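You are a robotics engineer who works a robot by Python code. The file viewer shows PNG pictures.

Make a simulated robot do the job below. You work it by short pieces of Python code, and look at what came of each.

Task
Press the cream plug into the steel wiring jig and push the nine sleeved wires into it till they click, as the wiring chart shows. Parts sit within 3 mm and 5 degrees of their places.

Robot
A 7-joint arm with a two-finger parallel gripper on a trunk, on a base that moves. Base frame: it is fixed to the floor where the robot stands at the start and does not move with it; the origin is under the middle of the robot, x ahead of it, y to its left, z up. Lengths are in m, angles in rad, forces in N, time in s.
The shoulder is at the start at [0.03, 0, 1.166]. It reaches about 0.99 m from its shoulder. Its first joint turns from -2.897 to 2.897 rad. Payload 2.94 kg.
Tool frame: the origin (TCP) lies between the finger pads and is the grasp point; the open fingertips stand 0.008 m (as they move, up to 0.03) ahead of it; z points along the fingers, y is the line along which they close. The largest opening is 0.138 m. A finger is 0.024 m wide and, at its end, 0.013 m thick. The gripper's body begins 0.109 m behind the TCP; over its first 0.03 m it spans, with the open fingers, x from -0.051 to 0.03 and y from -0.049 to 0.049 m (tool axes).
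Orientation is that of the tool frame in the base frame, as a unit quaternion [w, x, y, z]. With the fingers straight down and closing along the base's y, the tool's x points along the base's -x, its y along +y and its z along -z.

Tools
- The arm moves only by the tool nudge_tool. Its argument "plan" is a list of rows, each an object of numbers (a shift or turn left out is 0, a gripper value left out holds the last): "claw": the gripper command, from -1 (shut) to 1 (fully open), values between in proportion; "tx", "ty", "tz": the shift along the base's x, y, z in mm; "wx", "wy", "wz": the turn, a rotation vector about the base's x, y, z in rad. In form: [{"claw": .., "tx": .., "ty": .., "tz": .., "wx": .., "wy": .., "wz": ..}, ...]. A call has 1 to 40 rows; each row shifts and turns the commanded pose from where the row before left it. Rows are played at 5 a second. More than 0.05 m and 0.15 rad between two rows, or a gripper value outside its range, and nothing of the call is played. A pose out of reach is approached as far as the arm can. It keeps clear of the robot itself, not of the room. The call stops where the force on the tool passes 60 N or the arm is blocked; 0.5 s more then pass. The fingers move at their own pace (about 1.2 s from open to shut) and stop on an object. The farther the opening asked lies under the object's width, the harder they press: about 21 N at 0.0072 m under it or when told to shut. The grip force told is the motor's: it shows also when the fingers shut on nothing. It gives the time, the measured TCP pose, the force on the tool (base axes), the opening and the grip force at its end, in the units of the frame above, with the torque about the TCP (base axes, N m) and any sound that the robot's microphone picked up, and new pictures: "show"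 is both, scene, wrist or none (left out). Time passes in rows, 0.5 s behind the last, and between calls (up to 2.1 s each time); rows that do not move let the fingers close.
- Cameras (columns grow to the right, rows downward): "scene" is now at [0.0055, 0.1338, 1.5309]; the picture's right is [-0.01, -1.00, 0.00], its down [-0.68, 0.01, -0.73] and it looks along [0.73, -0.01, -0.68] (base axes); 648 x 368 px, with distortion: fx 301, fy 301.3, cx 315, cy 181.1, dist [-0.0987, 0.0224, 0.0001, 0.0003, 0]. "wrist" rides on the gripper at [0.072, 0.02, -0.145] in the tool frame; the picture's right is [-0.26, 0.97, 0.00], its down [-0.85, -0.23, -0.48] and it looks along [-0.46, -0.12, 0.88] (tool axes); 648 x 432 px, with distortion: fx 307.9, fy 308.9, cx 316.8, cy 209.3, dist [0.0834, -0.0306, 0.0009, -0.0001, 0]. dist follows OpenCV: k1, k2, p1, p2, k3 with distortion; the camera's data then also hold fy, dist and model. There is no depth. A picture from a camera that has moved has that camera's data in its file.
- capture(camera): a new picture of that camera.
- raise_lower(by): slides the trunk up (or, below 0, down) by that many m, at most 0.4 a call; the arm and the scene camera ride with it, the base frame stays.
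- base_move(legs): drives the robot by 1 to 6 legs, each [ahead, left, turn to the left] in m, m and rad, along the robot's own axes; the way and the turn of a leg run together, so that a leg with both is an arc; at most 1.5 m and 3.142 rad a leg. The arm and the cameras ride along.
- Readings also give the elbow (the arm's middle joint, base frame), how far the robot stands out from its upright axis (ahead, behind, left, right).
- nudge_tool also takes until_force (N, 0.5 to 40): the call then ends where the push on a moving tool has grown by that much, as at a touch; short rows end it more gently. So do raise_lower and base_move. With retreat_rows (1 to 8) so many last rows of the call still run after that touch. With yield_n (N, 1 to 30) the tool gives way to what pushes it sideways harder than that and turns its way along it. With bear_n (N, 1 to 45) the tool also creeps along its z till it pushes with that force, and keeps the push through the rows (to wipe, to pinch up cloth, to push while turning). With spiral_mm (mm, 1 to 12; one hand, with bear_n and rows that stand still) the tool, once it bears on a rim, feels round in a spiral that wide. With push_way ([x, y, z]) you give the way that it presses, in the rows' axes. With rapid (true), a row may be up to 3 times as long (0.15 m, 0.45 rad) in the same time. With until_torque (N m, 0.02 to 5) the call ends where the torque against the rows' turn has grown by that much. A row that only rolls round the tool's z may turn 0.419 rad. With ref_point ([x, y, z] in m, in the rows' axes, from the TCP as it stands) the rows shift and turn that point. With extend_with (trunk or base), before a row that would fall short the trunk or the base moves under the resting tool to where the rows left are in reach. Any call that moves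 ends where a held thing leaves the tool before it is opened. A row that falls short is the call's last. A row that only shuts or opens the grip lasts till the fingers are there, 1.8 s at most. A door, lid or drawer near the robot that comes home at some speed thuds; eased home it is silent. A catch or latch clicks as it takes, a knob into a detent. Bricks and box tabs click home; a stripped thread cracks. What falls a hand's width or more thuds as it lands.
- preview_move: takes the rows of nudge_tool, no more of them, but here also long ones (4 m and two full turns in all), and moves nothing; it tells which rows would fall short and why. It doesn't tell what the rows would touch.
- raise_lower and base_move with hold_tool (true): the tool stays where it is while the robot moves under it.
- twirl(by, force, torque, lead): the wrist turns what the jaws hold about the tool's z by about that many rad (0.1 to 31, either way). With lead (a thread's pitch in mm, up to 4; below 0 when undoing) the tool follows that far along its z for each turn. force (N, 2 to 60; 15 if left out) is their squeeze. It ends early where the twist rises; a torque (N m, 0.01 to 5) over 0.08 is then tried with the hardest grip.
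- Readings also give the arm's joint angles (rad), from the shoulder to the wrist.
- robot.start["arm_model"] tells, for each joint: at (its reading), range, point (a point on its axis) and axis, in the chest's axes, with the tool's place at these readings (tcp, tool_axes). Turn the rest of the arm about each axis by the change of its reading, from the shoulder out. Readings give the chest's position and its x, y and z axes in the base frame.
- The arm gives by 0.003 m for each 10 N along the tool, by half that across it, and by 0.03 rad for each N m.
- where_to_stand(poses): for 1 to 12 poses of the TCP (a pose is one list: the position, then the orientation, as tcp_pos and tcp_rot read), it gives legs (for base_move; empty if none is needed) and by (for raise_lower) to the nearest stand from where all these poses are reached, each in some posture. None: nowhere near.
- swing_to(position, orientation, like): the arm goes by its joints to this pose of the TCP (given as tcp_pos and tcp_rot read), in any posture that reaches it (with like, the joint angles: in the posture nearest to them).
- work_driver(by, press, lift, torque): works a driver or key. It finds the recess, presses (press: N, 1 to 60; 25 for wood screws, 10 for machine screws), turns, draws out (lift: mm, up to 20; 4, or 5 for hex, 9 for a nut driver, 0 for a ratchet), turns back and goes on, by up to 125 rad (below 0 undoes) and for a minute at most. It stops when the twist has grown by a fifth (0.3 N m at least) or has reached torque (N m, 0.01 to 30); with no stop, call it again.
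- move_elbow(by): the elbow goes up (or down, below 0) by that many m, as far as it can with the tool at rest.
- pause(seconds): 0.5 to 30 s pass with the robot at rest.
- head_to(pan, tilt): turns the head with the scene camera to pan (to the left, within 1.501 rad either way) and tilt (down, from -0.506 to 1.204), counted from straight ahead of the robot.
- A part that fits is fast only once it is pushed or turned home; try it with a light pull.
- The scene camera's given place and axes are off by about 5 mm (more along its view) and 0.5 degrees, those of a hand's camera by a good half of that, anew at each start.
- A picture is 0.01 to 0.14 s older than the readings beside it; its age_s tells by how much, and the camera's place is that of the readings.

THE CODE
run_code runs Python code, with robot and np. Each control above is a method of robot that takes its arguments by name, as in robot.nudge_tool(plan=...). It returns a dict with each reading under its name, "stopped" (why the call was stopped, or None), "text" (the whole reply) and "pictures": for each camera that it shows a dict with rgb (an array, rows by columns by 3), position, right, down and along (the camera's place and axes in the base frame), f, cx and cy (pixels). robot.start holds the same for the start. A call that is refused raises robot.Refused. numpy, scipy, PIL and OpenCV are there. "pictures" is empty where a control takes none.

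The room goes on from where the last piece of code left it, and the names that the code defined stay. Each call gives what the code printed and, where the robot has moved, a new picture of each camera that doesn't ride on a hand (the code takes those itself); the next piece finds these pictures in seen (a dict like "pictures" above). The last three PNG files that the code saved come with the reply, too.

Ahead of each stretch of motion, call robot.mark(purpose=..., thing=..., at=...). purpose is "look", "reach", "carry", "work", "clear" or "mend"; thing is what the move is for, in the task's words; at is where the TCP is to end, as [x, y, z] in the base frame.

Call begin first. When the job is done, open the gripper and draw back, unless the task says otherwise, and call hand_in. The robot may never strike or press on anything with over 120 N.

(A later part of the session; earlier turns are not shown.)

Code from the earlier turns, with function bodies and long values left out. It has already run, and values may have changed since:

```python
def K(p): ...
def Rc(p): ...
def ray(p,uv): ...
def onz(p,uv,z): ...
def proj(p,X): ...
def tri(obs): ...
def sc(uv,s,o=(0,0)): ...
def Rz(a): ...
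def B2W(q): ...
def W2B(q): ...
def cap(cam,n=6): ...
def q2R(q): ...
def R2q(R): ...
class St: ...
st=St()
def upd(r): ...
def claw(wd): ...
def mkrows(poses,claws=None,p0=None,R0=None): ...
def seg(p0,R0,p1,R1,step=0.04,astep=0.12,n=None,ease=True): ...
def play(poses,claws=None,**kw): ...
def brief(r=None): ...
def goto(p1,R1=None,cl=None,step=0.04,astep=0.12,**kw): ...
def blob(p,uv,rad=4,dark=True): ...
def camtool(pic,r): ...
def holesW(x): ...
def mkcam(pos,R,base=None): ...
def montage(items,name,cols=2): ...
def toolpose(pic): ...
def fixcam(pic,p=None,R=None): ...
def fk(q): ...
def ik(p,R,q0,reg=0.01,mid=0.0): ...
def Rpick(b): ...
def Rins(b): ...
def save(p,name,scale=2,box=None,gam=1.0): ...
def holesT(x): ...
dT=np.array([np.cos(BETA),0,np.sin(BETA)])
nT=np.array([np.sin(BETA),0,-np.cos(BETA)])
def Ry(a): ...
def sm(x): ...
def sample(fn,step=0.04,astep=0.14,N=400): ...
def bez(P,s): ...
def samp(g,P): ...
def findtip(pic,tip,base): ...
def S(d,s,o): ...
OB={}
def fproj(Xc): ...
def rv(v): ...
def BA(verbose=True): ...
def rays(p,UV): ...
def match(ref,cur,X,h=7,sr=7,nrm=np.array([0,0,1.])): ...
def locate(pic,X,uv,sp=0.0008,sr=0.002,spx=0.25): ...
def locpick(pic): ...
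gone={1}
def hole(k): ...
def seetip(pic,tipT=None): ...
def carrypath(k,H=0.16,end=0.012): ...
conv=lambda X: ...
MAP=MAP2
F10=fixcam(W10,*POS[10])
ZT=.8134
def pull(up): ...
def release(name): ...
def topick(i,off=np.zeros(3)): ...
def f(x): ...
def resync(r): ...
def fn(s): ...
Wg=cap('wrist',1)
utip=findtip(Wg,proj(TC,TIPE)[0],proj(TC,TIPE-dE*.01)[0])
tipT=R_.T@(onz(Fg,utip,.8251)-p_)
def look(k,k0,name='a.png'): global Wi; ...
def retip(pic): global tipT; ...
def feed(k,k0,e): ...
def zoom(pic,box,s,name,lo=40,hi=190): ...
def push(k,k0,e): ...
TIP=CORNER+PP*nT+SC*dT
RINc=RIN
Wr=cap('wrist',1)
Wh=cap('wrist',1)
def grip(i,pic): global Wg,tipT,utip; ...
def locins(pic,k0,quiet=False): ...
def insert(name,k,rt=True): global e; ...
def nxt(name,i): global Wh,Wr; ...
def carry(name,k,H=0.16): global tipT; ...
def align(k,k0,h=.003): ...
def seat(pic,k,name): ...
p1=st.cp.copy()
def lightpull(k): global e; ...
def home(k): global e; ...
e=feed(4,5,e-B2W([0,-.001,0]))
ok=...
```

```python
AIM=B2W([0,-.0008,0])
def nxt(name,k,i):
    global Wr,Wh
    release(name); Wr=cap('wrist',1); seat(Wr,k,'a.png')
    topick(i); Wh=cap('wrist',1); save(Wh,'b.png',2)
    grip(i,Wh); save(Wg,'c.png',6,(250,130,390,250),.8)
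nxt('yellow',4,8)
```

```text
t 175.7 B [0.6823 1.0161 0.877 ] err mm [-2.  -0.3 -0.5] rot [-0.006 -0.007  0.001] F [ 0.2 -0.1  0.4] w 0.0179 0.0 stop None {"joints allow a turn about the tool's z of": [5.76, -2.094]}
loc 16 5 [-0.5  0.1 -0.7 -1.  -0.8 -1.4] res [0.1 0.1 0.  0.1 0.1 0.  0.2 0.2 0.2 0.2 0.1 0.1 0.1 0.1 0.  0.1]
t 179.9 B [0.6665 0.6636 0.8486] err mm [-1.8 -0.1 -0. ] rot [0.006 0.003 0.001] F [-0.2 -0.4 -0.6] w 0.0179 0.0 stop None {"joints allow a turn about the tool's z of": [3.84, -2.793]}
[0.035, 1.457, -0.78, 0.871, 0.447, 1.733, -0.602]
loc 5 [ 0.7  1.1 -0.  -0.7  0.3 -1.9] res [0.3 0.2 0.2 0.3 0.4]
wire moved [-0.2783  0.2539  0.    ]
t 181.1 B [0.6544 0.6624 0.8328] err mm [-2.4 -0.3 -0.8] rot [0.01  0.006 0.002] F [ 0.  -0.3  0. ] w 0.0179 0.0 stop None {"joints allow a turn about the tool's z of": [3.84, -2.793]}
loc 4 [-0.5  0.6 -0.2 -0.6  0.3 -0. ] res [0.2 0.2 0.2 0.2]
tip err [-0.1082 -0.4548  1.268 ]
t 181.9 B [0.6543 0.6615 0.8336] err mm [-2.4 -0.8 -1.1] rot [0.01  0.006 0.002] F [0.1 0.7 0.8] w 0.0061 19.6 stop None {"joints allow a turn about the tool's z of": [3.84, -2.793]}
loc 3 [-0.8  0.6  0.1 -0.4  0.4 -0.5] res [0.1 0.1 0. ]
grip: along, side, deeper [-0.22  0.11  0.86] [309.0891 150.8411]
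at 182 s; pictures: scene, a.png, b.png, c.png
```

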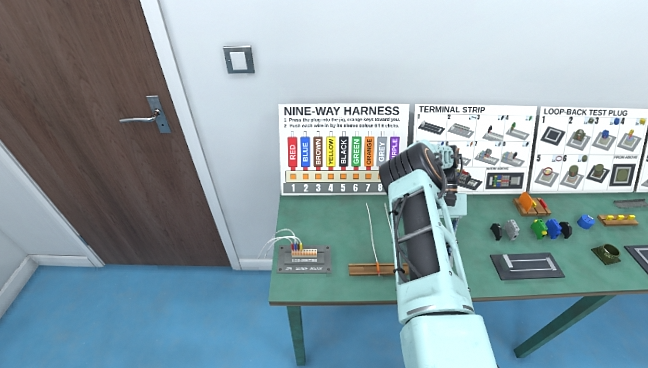

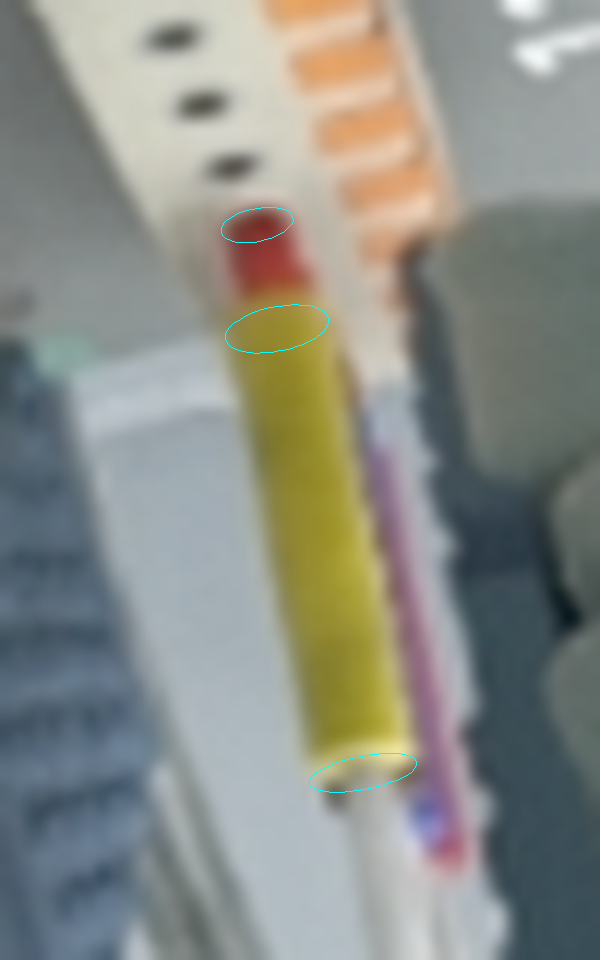

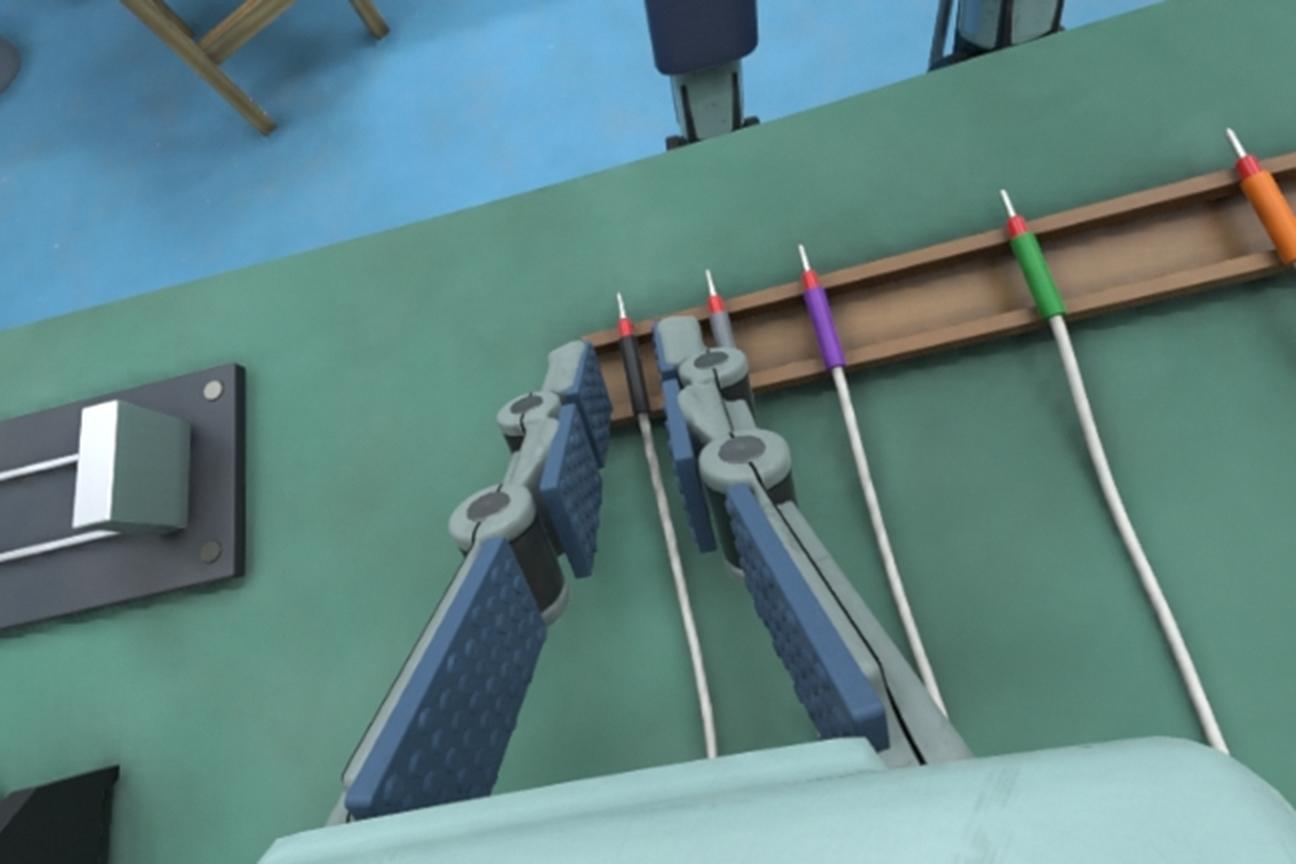

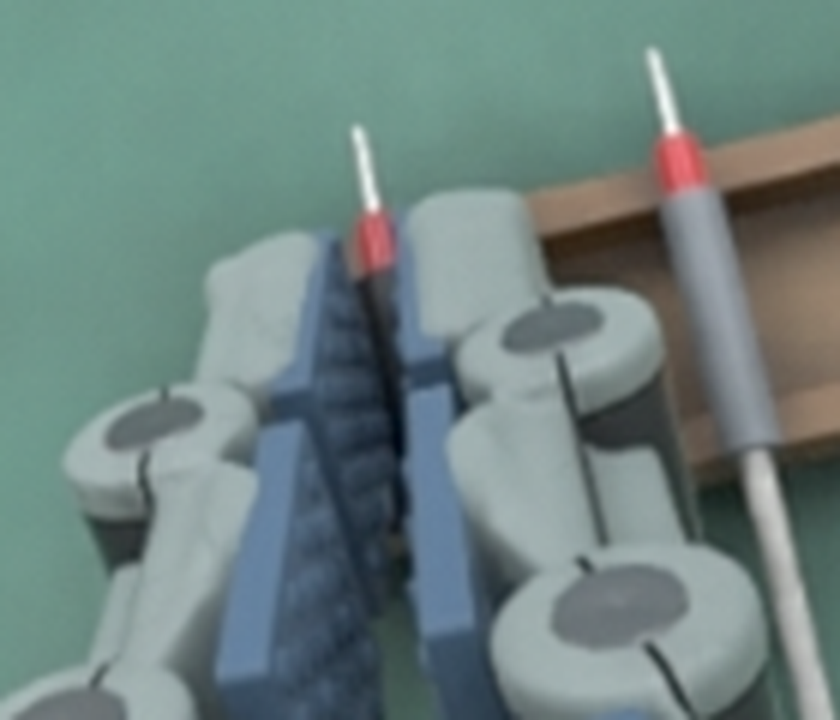

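```python
for i in (3,4,5): MAP['e%d'%i]=onz(F10,OB[10]['e%d'%i],.8128)
def locpick(pic):
    cur=fixcam(pic); ks=[];U=[];X=[];SG=[]
    for k in [c+str(i) for i in range(9) for c in 'te' if i not in gone]+['rL0','rL3','rR0','rR3','sFR','sR','pFR','pR','h9']:
        if k not in OB[10]: continue
        Xk=onz(F10,OB[10][k],MAP[k][2]+(.0012 if k[0]=='e' else 0)); m=match(F10,cur,Xk,h=9 if k[0]=='s' else 6)
        if not m: continue
        if k[0]=='t' and m[1]>.7:
            u=findtip(pic,m[0],m[0]+proj(cur,Xk+B2W([.01,0,0]))[0]-proj(cur,Xk)[0])
            if np.linalg.norm(u-m[0])<1: ks.append(k);U.append((u+m[0])/2);X.append(Xk);SG+=[.12,.25]
        elif m[1]>.88: ks.append(k);U.append(m[0]);X.append(Xk);SG+=[.6,.3] if k[0]=='e' else [.3,.3]
    SG=np.array(SG); p,R,o=locate(pic,np.array(X),np.array(U),spx=SG); print('loc',ks,np.round(o.x*1000,1),'res',np.round(np.abs(o.fun[:-6]*SG).reshape(-1,2).max(1),1))
    return p,R,dict(zip(ks,U))
p_,R_,U=locpick(Wg); tipT=R_.T@(onz(fixcam(Wg,p_,R_),utip,ZT)-p_); d=tipT-TIP; print(d@dT*1000,d[1]*1000,d@nT*1000)
if abs(d@nT)<.0012:
    carry('black',5); e=look(5,5); save(cap('scene',1),'b.png',5,(230,170,460,310))
```

```text
loc ['t4', 't6', 't7'] [-0.9  0.6  0.  -0.3  0.3 -0.6] res [0.1 0.2 0. ]
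-0.23252572389259007 0.11354160969836231 0.8964340978866256
t 187.5 B [0.6831 1.0283 0.8843] err mm [-1.6  1.7  0.8] rot [-0.005  0.001  0.004] F [0.4 0.2 0.1] w 0.0061 20.1 stop None {"joints allow a turn about the tool's z of": [5.76, -0.349]}
[0.023, 0.822, -0.087, 1.932, 1.187, 0.934, -2.66]
loc 16 5 [ 0.2 -0.3  0.2  0.4 -0.4 -0.6] res [0.1 0.1 0.  0.  0.1 0.1 0.  0.  0.2 0.1 0.2 0.1 0.1 0.  0.  0. ]
tip-hole [-0.5094 -0.8545 10.9095] [-0.0003 -0.0059 -1.    ]
at 188 s; pictures: scene, a.png, b.png
```

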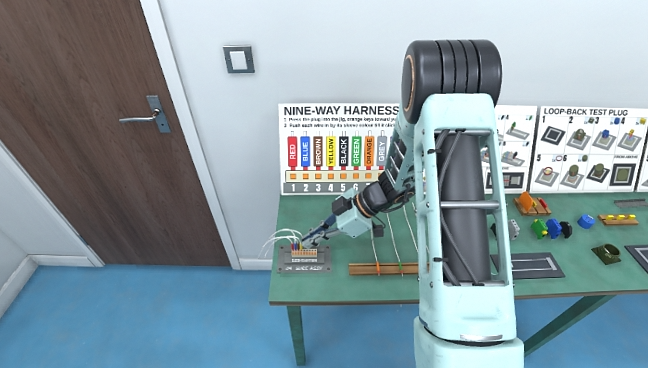

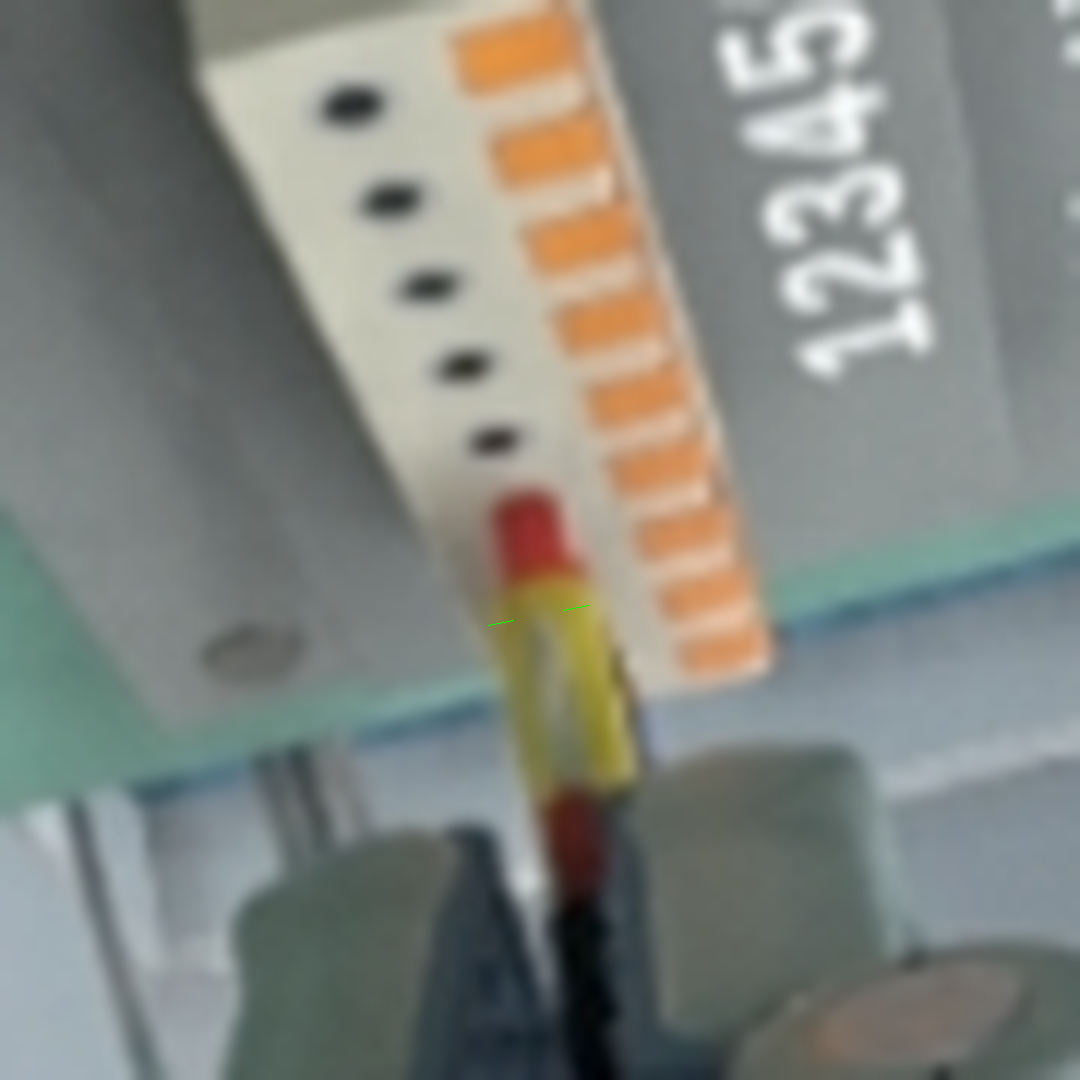

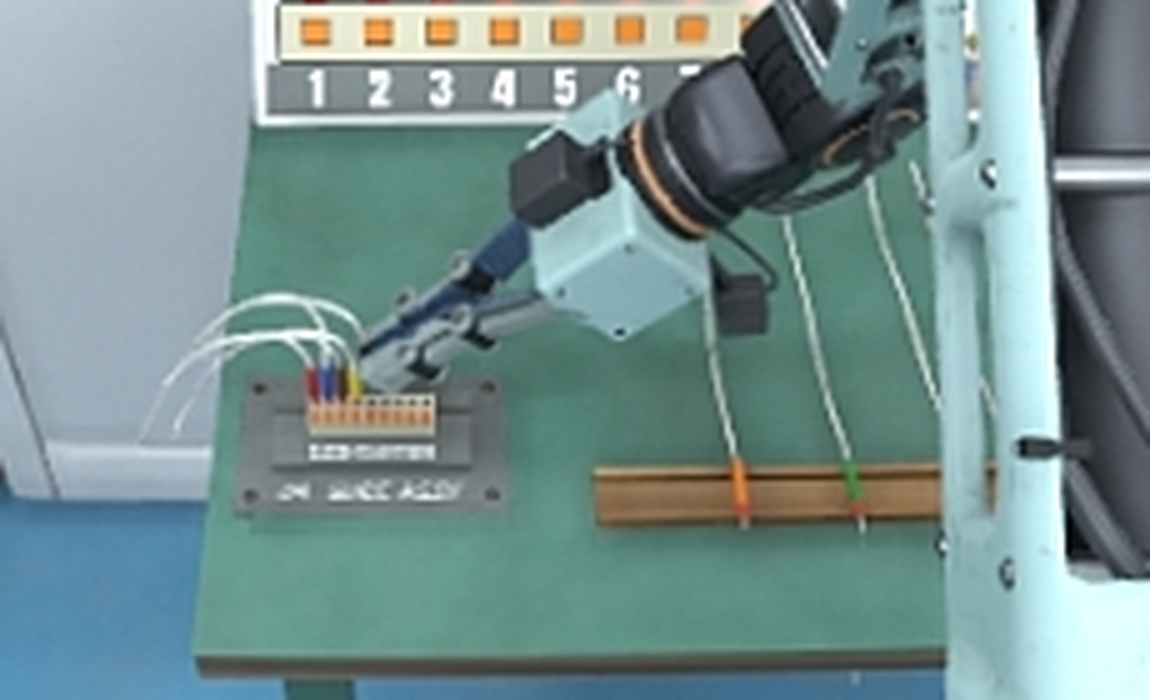

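```python
def lightpull(k):
    global e
    p1=st.cp+[0,0,max(st.r['force'][2],0)*.00033+.0015]; play([(p1,st.cR)]*2); brief()
    for _ in range(2):
        if st.r['force'][2]>-1.5:
            p1=st.cp+[0,0,(st.r['force'][2]+3.3)*.0003]; play([(p1,st.cR)]*2); brief()
    e=look(k,k+3); return st.r['force'][2]<-1.2 and e[2]<-.0098 and 'heard' not in st.r
AIM=B2W([0,-.001,0])
ok=insert('black',5,rt=False); print(ok)
```

```text
t 188.6 B [0.6821 1.0259 0.8778] err mm [-3.1 -0.5  2.3] rot [-0.005  0.001  0.004] F [-0.7  0.3 -0.8] w 0.0061 20.5 stop None {"joints allow a turn about the tool's z of": [5.76, -0.349]}
loc 16 4 [-0.5 -0.  -0.6 -0.5 -0.7 -1.2] res [0.  0.  0.  0.1 0.  0.1 0.2 0.1 0.3 0.1 0.1 0.2 0.1 0.1 0.  0. ]
tip-hole [-0.4322 -2.8965  3.789 ] [ 0.0012 -0.0054 -1.    ]
t 190.2 B [0.6825 1.0291 0.8688] err mm [0. 0. 0.] rot [0. 0. 0.] F [-0.   0.1  0.1] w 0.0061 20.2 stop stopped in row 3: the force on the tool changed by as much as was asked; the commanded pose now lies on the row's line, as far along as the tool got {"joints allow a turn about the tool's z of": [5.76, -0.349], 'stopped in row 3': "the force on the tool changed by as much as was asked; the commanded pose now lies on the row's line, as far along as the tool got"}
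loc 15 4 [ 0.1  0.2 -1.1  0.1 -1.1 -0.3] res [0.  0.  0.  0.1 0.1 0.  0.1 0.  0.1 0.2 0.1 0.1 0.  0.2 0. ]
tip-hole [ 0.1935 -0.7399 -3.6691] [ 0.0002 -0.0063 -1.    ]
t 191.4 B [0.6824 1.0275 0.8624] err mm [-0.1 -1.9  2.5] rot [ 0.01  -0.001  0.002] F [ 0.1 -0.5  8.6] w 0.0061 19.6 stop None {"joints allow a turn about the tool's z of": [5.76, -2.094], 'heard': 'snap'}
loc 11 2 [ 0.1 -0.6 -0.3  0.4 -0.1 -1.4] res [0.  0.1 0.  0.1 0.  0.3 0.1 0.1 0.2 0.1 0. ]
tip-hole [  0.1013  -0.2738 -10.2377] [ 0.001   0.0024 -1.    ]
t 192.3 B [0.6823 1.0279 0.8626] err mm [-0.2 -1.5 -1.6] rot [-0.003 -0.001  0.001] F [-0.1 -1.2  0.9] w 0.0061 19.8 stop None {"joints allow a turn about the tool's z of": [5.76, -2.094]}
t 192.8 B [0.6822 1.028  0.8627] err mm [-0.3 -1.4 -2.8] rot [-0.005 -0.002  0.001] F [-0.1 -2.1 -2.9] w 0.0061 19.4 stop None {"joints allow a turn about the tool's z of": [5.76, -2.094]}
loc 11 2 [-0.5 -0.5 -0.3 -0.4  0.  -1.3] res [0.  0.1 0.  0.1 0.  0.1 0.  0.  0.5 0.2 0.1]
tip-hole [  0.0559   0.0126 -10.4041] [-0.0003 -0.0106 -0.9999]
True
at 193 s; pictures: scene, b.png, a.png
```

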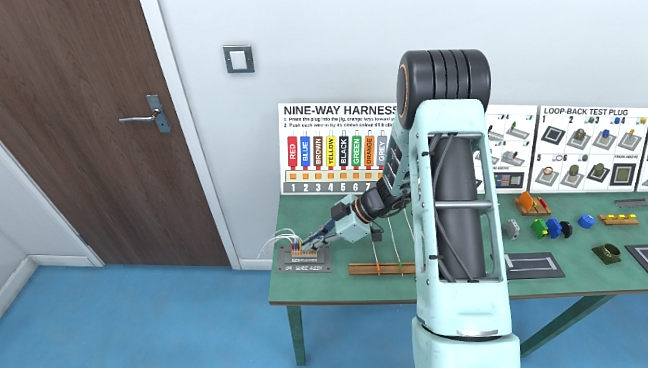

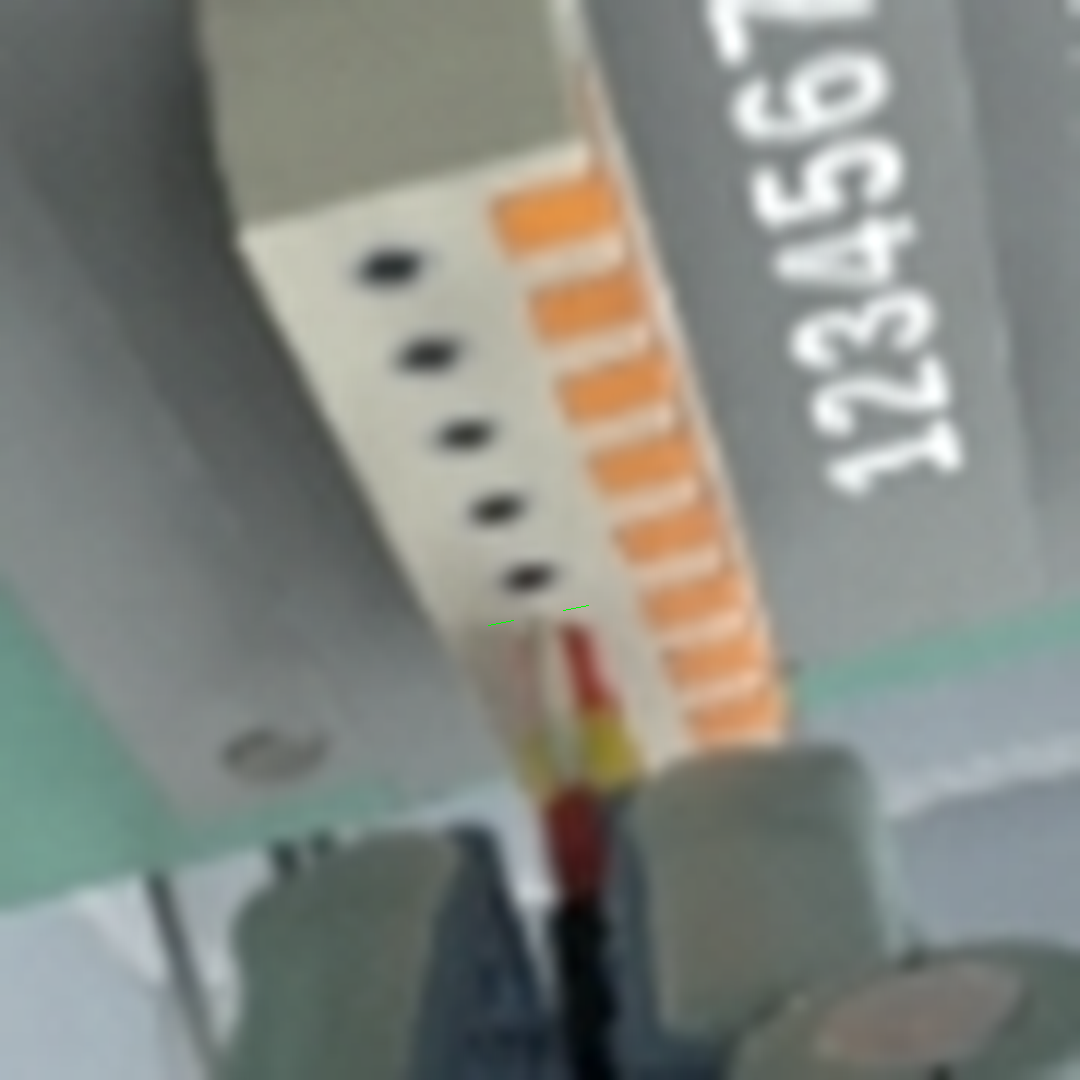

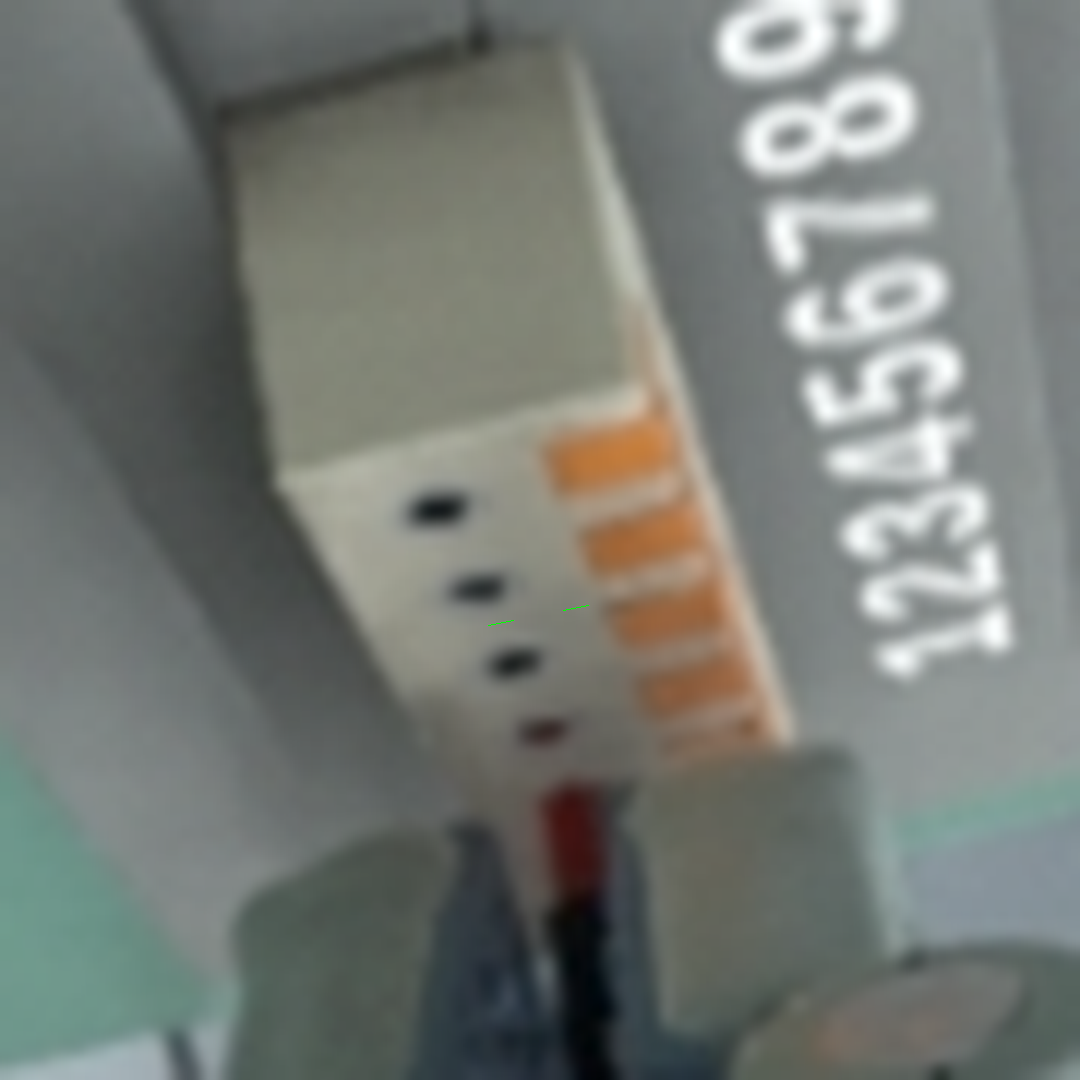

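```python
nxt('black',5,4)
```

```text
t 194.3 B [0.6829 1.0112 0.8761] err mm [ 0.4 -0.7 -1.4] rot [ 0.004 -0.002 -0.001] F [-0.1 -0.  -0.7] w 0.0181 0.0 stop None {"joints allow a turn about the tool's z of": [5.76, -0.349]}
loc 14 4 [-1.1  0.3 -0.1 -1.6 -0.4 -0.1] res [0.1 0.1 0.1 0.  0.1 0.1 0.1 0.1 0.2 0.2 0.  0.  0.  0. ]
t 198.2 B [0.6682 0.7856 0.8481] err mm [ 0.2 -1.7 -0.5] rot [ 0.003 -0.     0.007] F [0.5 0.1 0.3] w 0.0181 0.0 stop None {"joints allow a turn about the tool's z of": [3.665, -3.142]}
[-0.208, 1.382, -0.75, 1.066, 0.52, 1.691, -0.483]
loc ['t2', 't4', 'e4', 't6', 'e6', 't7', 'e7', 'rL0', 'rL3', 'rR0', 'rR3', 'pFR'] [-0.7 -0.4 -0.3 -0.   0.   0.4] res [0.5 0.1 0.9 0.2 0.7 0.2 0.7 0.  0.3 0.3 0.3 0.1]
wire moved [0.0005 0.0881 0.    ]
t 199.7 B [0.6545 0.7874 0.8338] err mm [ 0.9 -0.9 -1. ] rot [0.006 0.    0.002] F [-0.4  0.2 -0.1] w 0.0181 0.0 stop None {"joints allow a turn about the tool's z of": [3.665, -3.316]}
loc ['t2', 't4', 'e4', 't6', 'e6', 't7', 'e7', 'rL0', 'rL3', 'rR0', 'rR3'] [ 0.6  1.4 -1.8  0.6 -0.2 -0.9] res [0.3 0.1 0.9 0.1 0.7 0.1 0.7 0.1 0.1 0.3 0.5]
tip err [ 0.2709 -0.9662 -0.5183]
t 200.6 B [0.6542 0.7857 0.8352] err mm [ 0.3 -1.7  0.9] rot [ 0.005 -0.001  0.004] F [ 0.7 -0.2  0.5] w 0.0064 20.0 stop None {"joints allow a turn about the tool's z of": [3.84, -3.316]}
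loc ['t2', 't6', 'e6', 't7', 'e7', 'rL0', 'rL3', 'rR0', 'rR3'] [-1.6  1.  -0.5  0.9  0.1 -0.1] res [0.1 0.1 0.7 0.1 0.8 0.  0.3 0.4 0.4]
grip: along, side, deeper [-0.26  0.1  -0.5 ] [309.5277 151.8755]
at 201 s; pictures: scene, a.png, b.png, c.png
```

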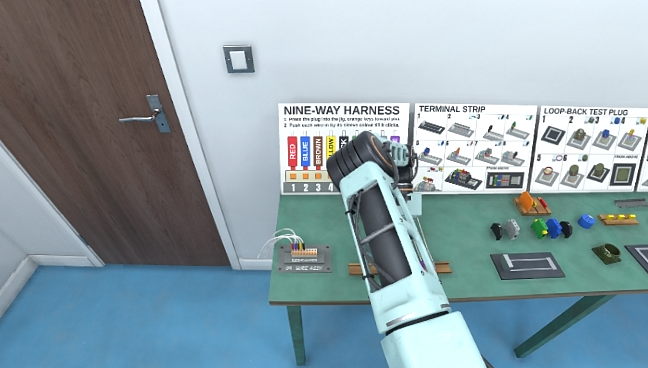

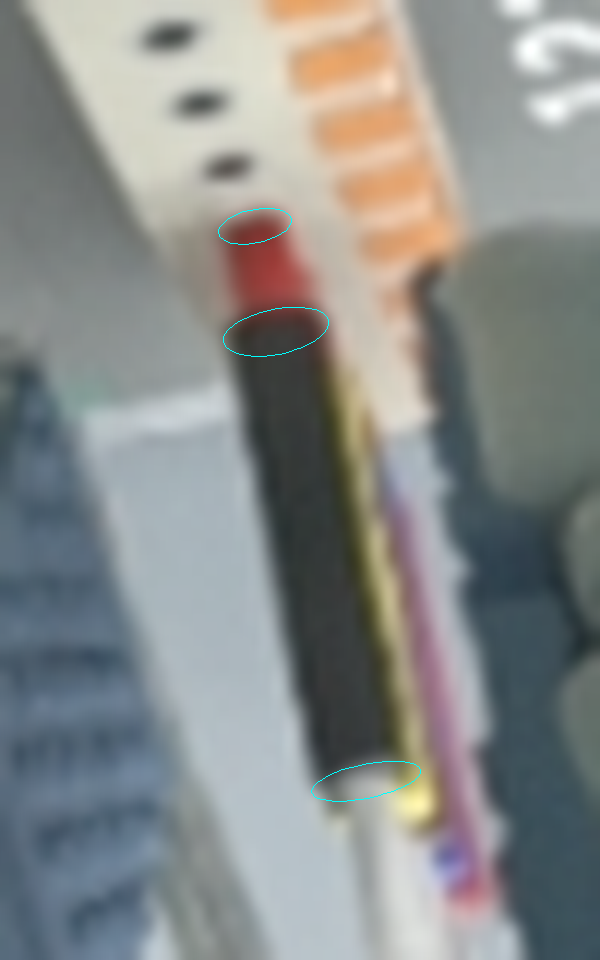

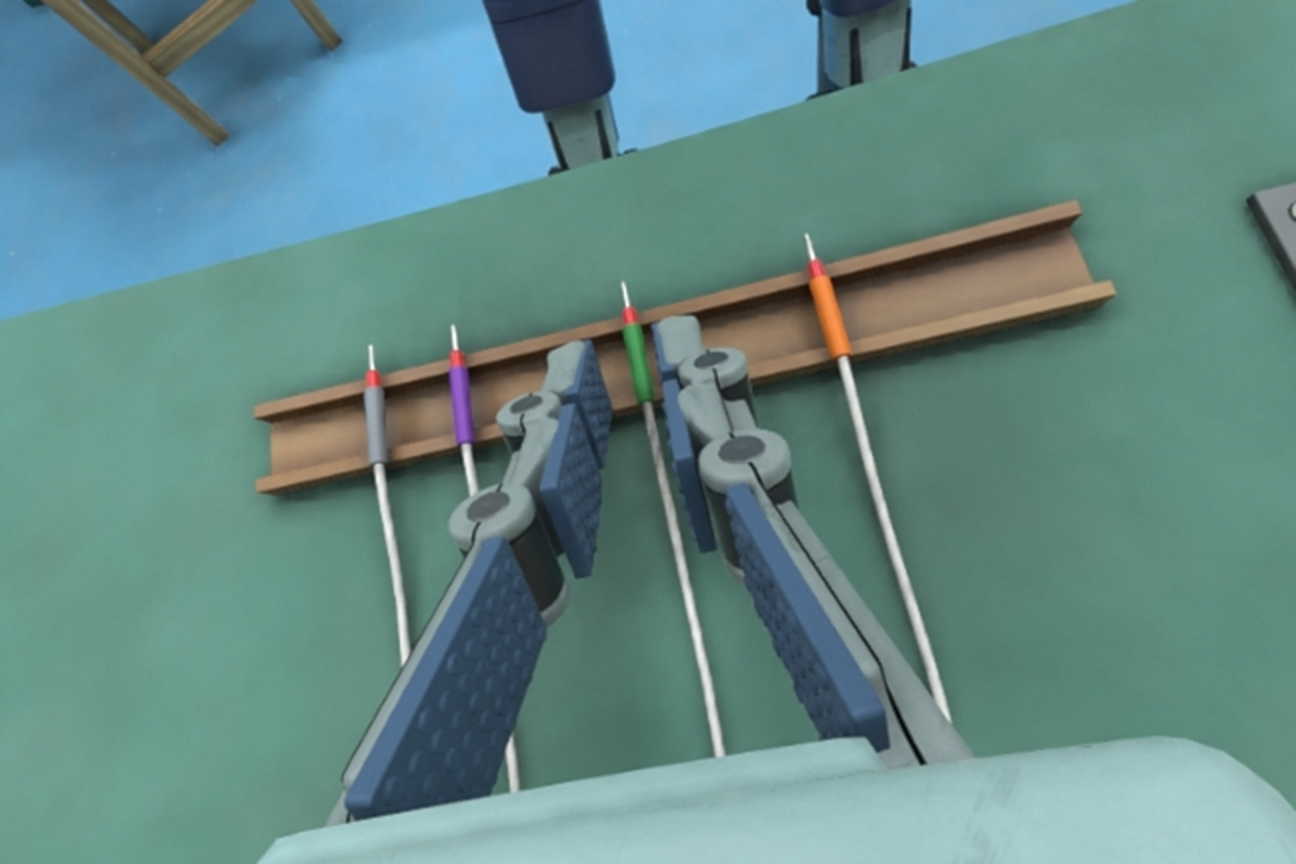

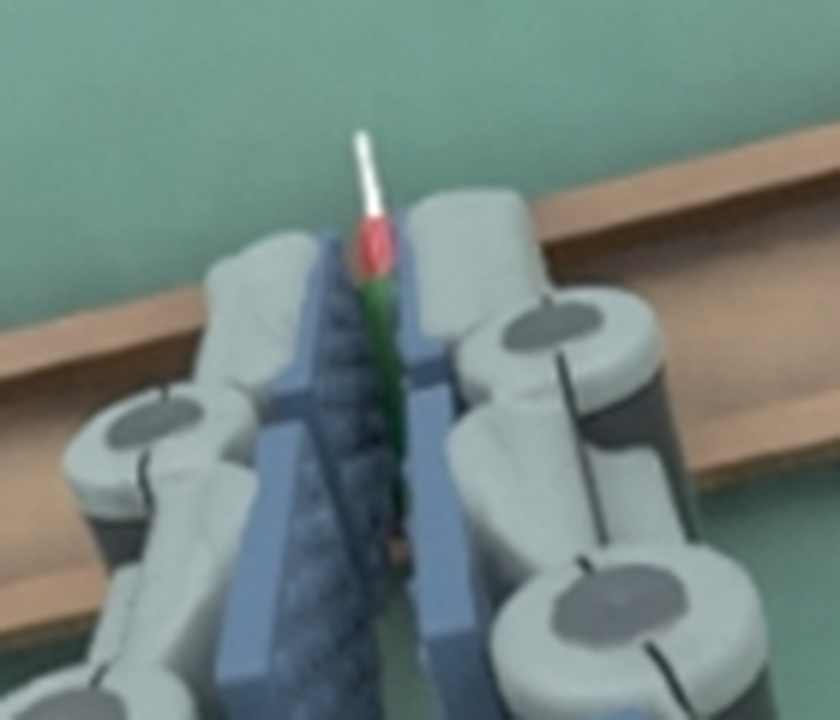

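```python
AIM=B2W([0,-.0008,0])
carry('green',6); e=look(6,6); save(cap('scene',1),'b.png',5,(230,170,460,310))
```

```text
t 206.1 B [0.6847 1.0159 0.8825] err mm [ 0.  -1.7 -0.9] rot [-0.001 -0.001  0.003] F [-0.8 -0.3 -1.1] w 0.0064 20.3 stop None {"joints allow a turn about the tool's z of": [5.76, -0.349]}
[-0.03, 0.84, -0.182, 1.922, 1.225, 1.002, -2.691]
loc 16 4 [-0.3  0.6  0.1 -0.1  0.1 -2.2] res [0.1 0.  0.  0.  0.  0.1 0.  0.1 0.4 0.3 0.1 0.2 0.1 0.  0.  0. ]
tip-hole [ 1.5956 -3.1553  9.6378] [ 0.0019 -0.0011 -1.    ]
at 206 s; pictures: scene, a.png, b.png
```

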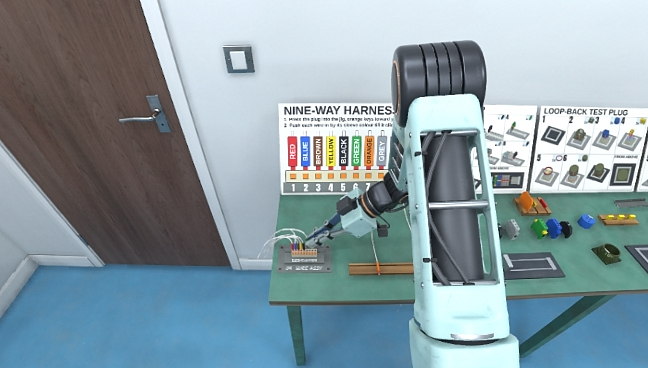

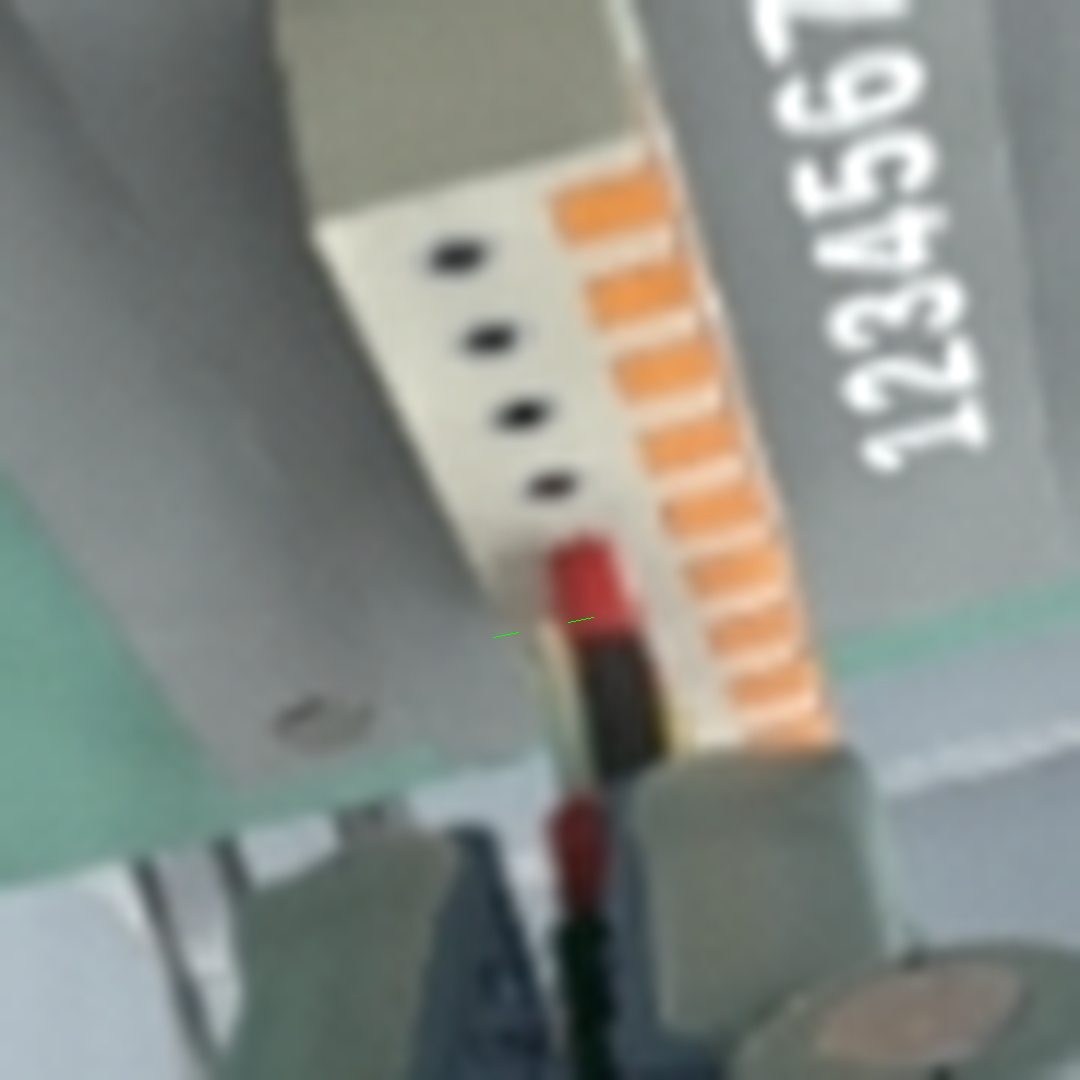

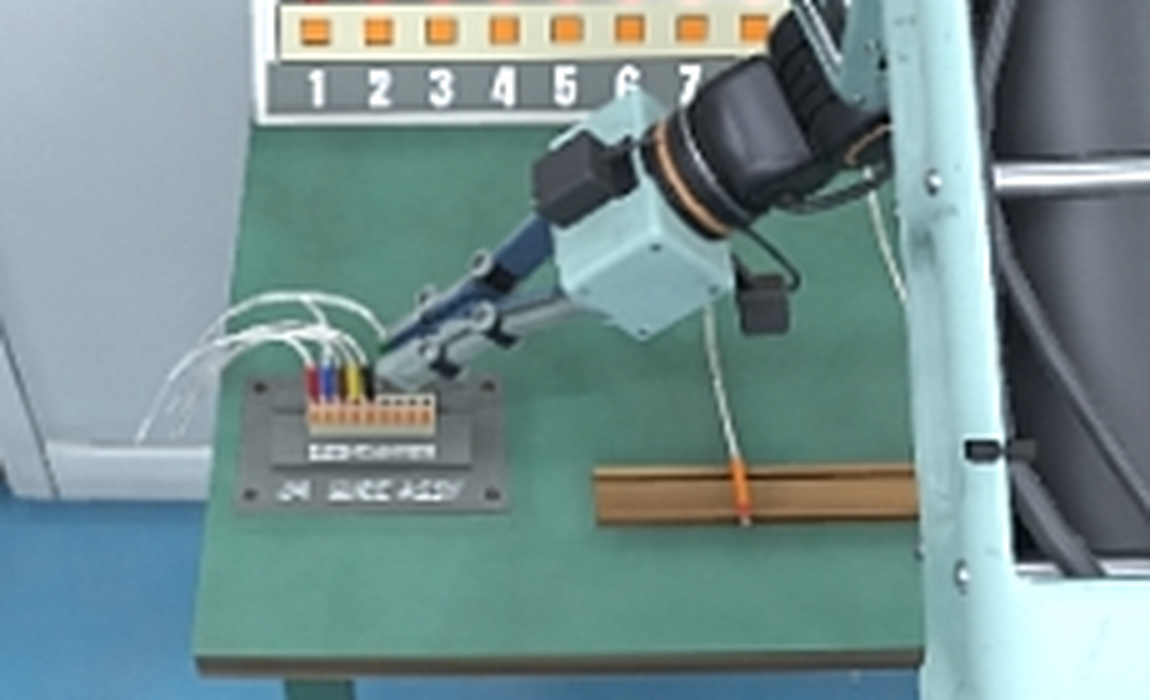

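```python
def feed(k,k0,e):
    p1=st.cp-np.r_[e[:2],max(0,e[2]-.0015)]; dz=min(e[2],.0015)+.0045
    play([(p1,st.cR),(p1-[0,0,dz/2],st.cR),(p1-[0,0,dz],st.cR)],until_force=5); brief()
    return look(k,k0)
def lightpull(k):
    global e
    p1=st.cp+[0,0,max(st.r['force'][2],0)*.00033+.0021]; play([(p1,st.cR)]*2); brief()
    for _ in range(2):
        if st.r['force'][2]>-1.5:
            p1=st.cp+[0,0,(st.r['force'][2]+3.3)*.0003]; play([(p1,st.cR)]*2); brief()
    e=look(k,k+3); return st.r['force'][2]<-1.2 and e[2]<-.0098 and 'heard' not in st.r
ok=insert('green',6,rt=False); print(ok)
```

```text
t 206.8 B [0.6831 1.02   0.8761] err mm [ 0.1  0.2 -0.7] rot [ 0.    -0.002  0.002] F [-0.7 -0.2 -0.2] w 0.0064 20.4 stop None {"joints allow a turn about the tool's z of": [5.76, -0.349]}
loc 14 3 [-1.2 -1.5 -0.7 -0.8 -1.2 -0.9] res [0.  0.  0.1 0.1 0.1 0.1 0.2 0.1 0.2 0.2 0.1 0.1 0.  0.1]
tip-hole [ 0.7309 -0.1587  2.8896] [-0.0011 -0.0007 -1.    ]
t 207.8 B [0.6835 1.0199 0.8714] err mm [1.2 0.7 2. ] rot [ 0.006 -0.001  0.004] F [-0.3  0.8  3. ] w 0.0064 20.4 stop None {"joints allow a turn about the tool's z of": [5.76, -2.094]}
loc 13 3 [ 0.2 -0.7  0.4 -1.1 -1.2  0.3] res [0.1 0.  0.1 0.1 0.2 0.  0.1 0.1 0.2 0.2 0.1 0.  0.1]
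tip-hole [-0.3184 -1.0171 -2.8313] [ 0.0006  0.0034 -1.    ]
t 209.0 B [0.6834 1.019  0.8631] err mm [ 1.1 -0.6  3.5] rot [ 0.005 -0.002  0.001] F [-0.1  0.4  6.9] w 0.0064 20.2 stop None {"joints allow a turn about the tool's z of": [5.76, -2.094], 'heard': 'snap'}
loc 9 1 [ 0.4 -1.   0.5 -1.7 -0.5 -0.1] res [0.1 0.1 0.1 0.1 0.1 0.1 0.1 0.1 0. ]
tip-hole [ -0.1353  -1.4472 -10.2607] [ 0.0015  0.0061 -1.    ]
t 209.8 B [0.6834 1.0194 0.8634] err mm [ 1.1 -0.2 -0.6] rot [-0.003  0.001  0.002] F [ 0.5 -1.  -1.5] w 0.0064 20.6 stop None {"joints allow a turn about the tool's z of": [5.76, -2.094]}
loc 9 1 [-0.  -1.   0.4  1.4  0.2 -0.2] res [0.1 0.1 0.  0.1 0.1 0.1 0.  0.1 0. ]
tip-hole [ -0.1246  -1.051  -10.5318] [-0.0021 -0.005  -1.    ]
True
at 210 s; pictures: scene, b.png, a.png
```

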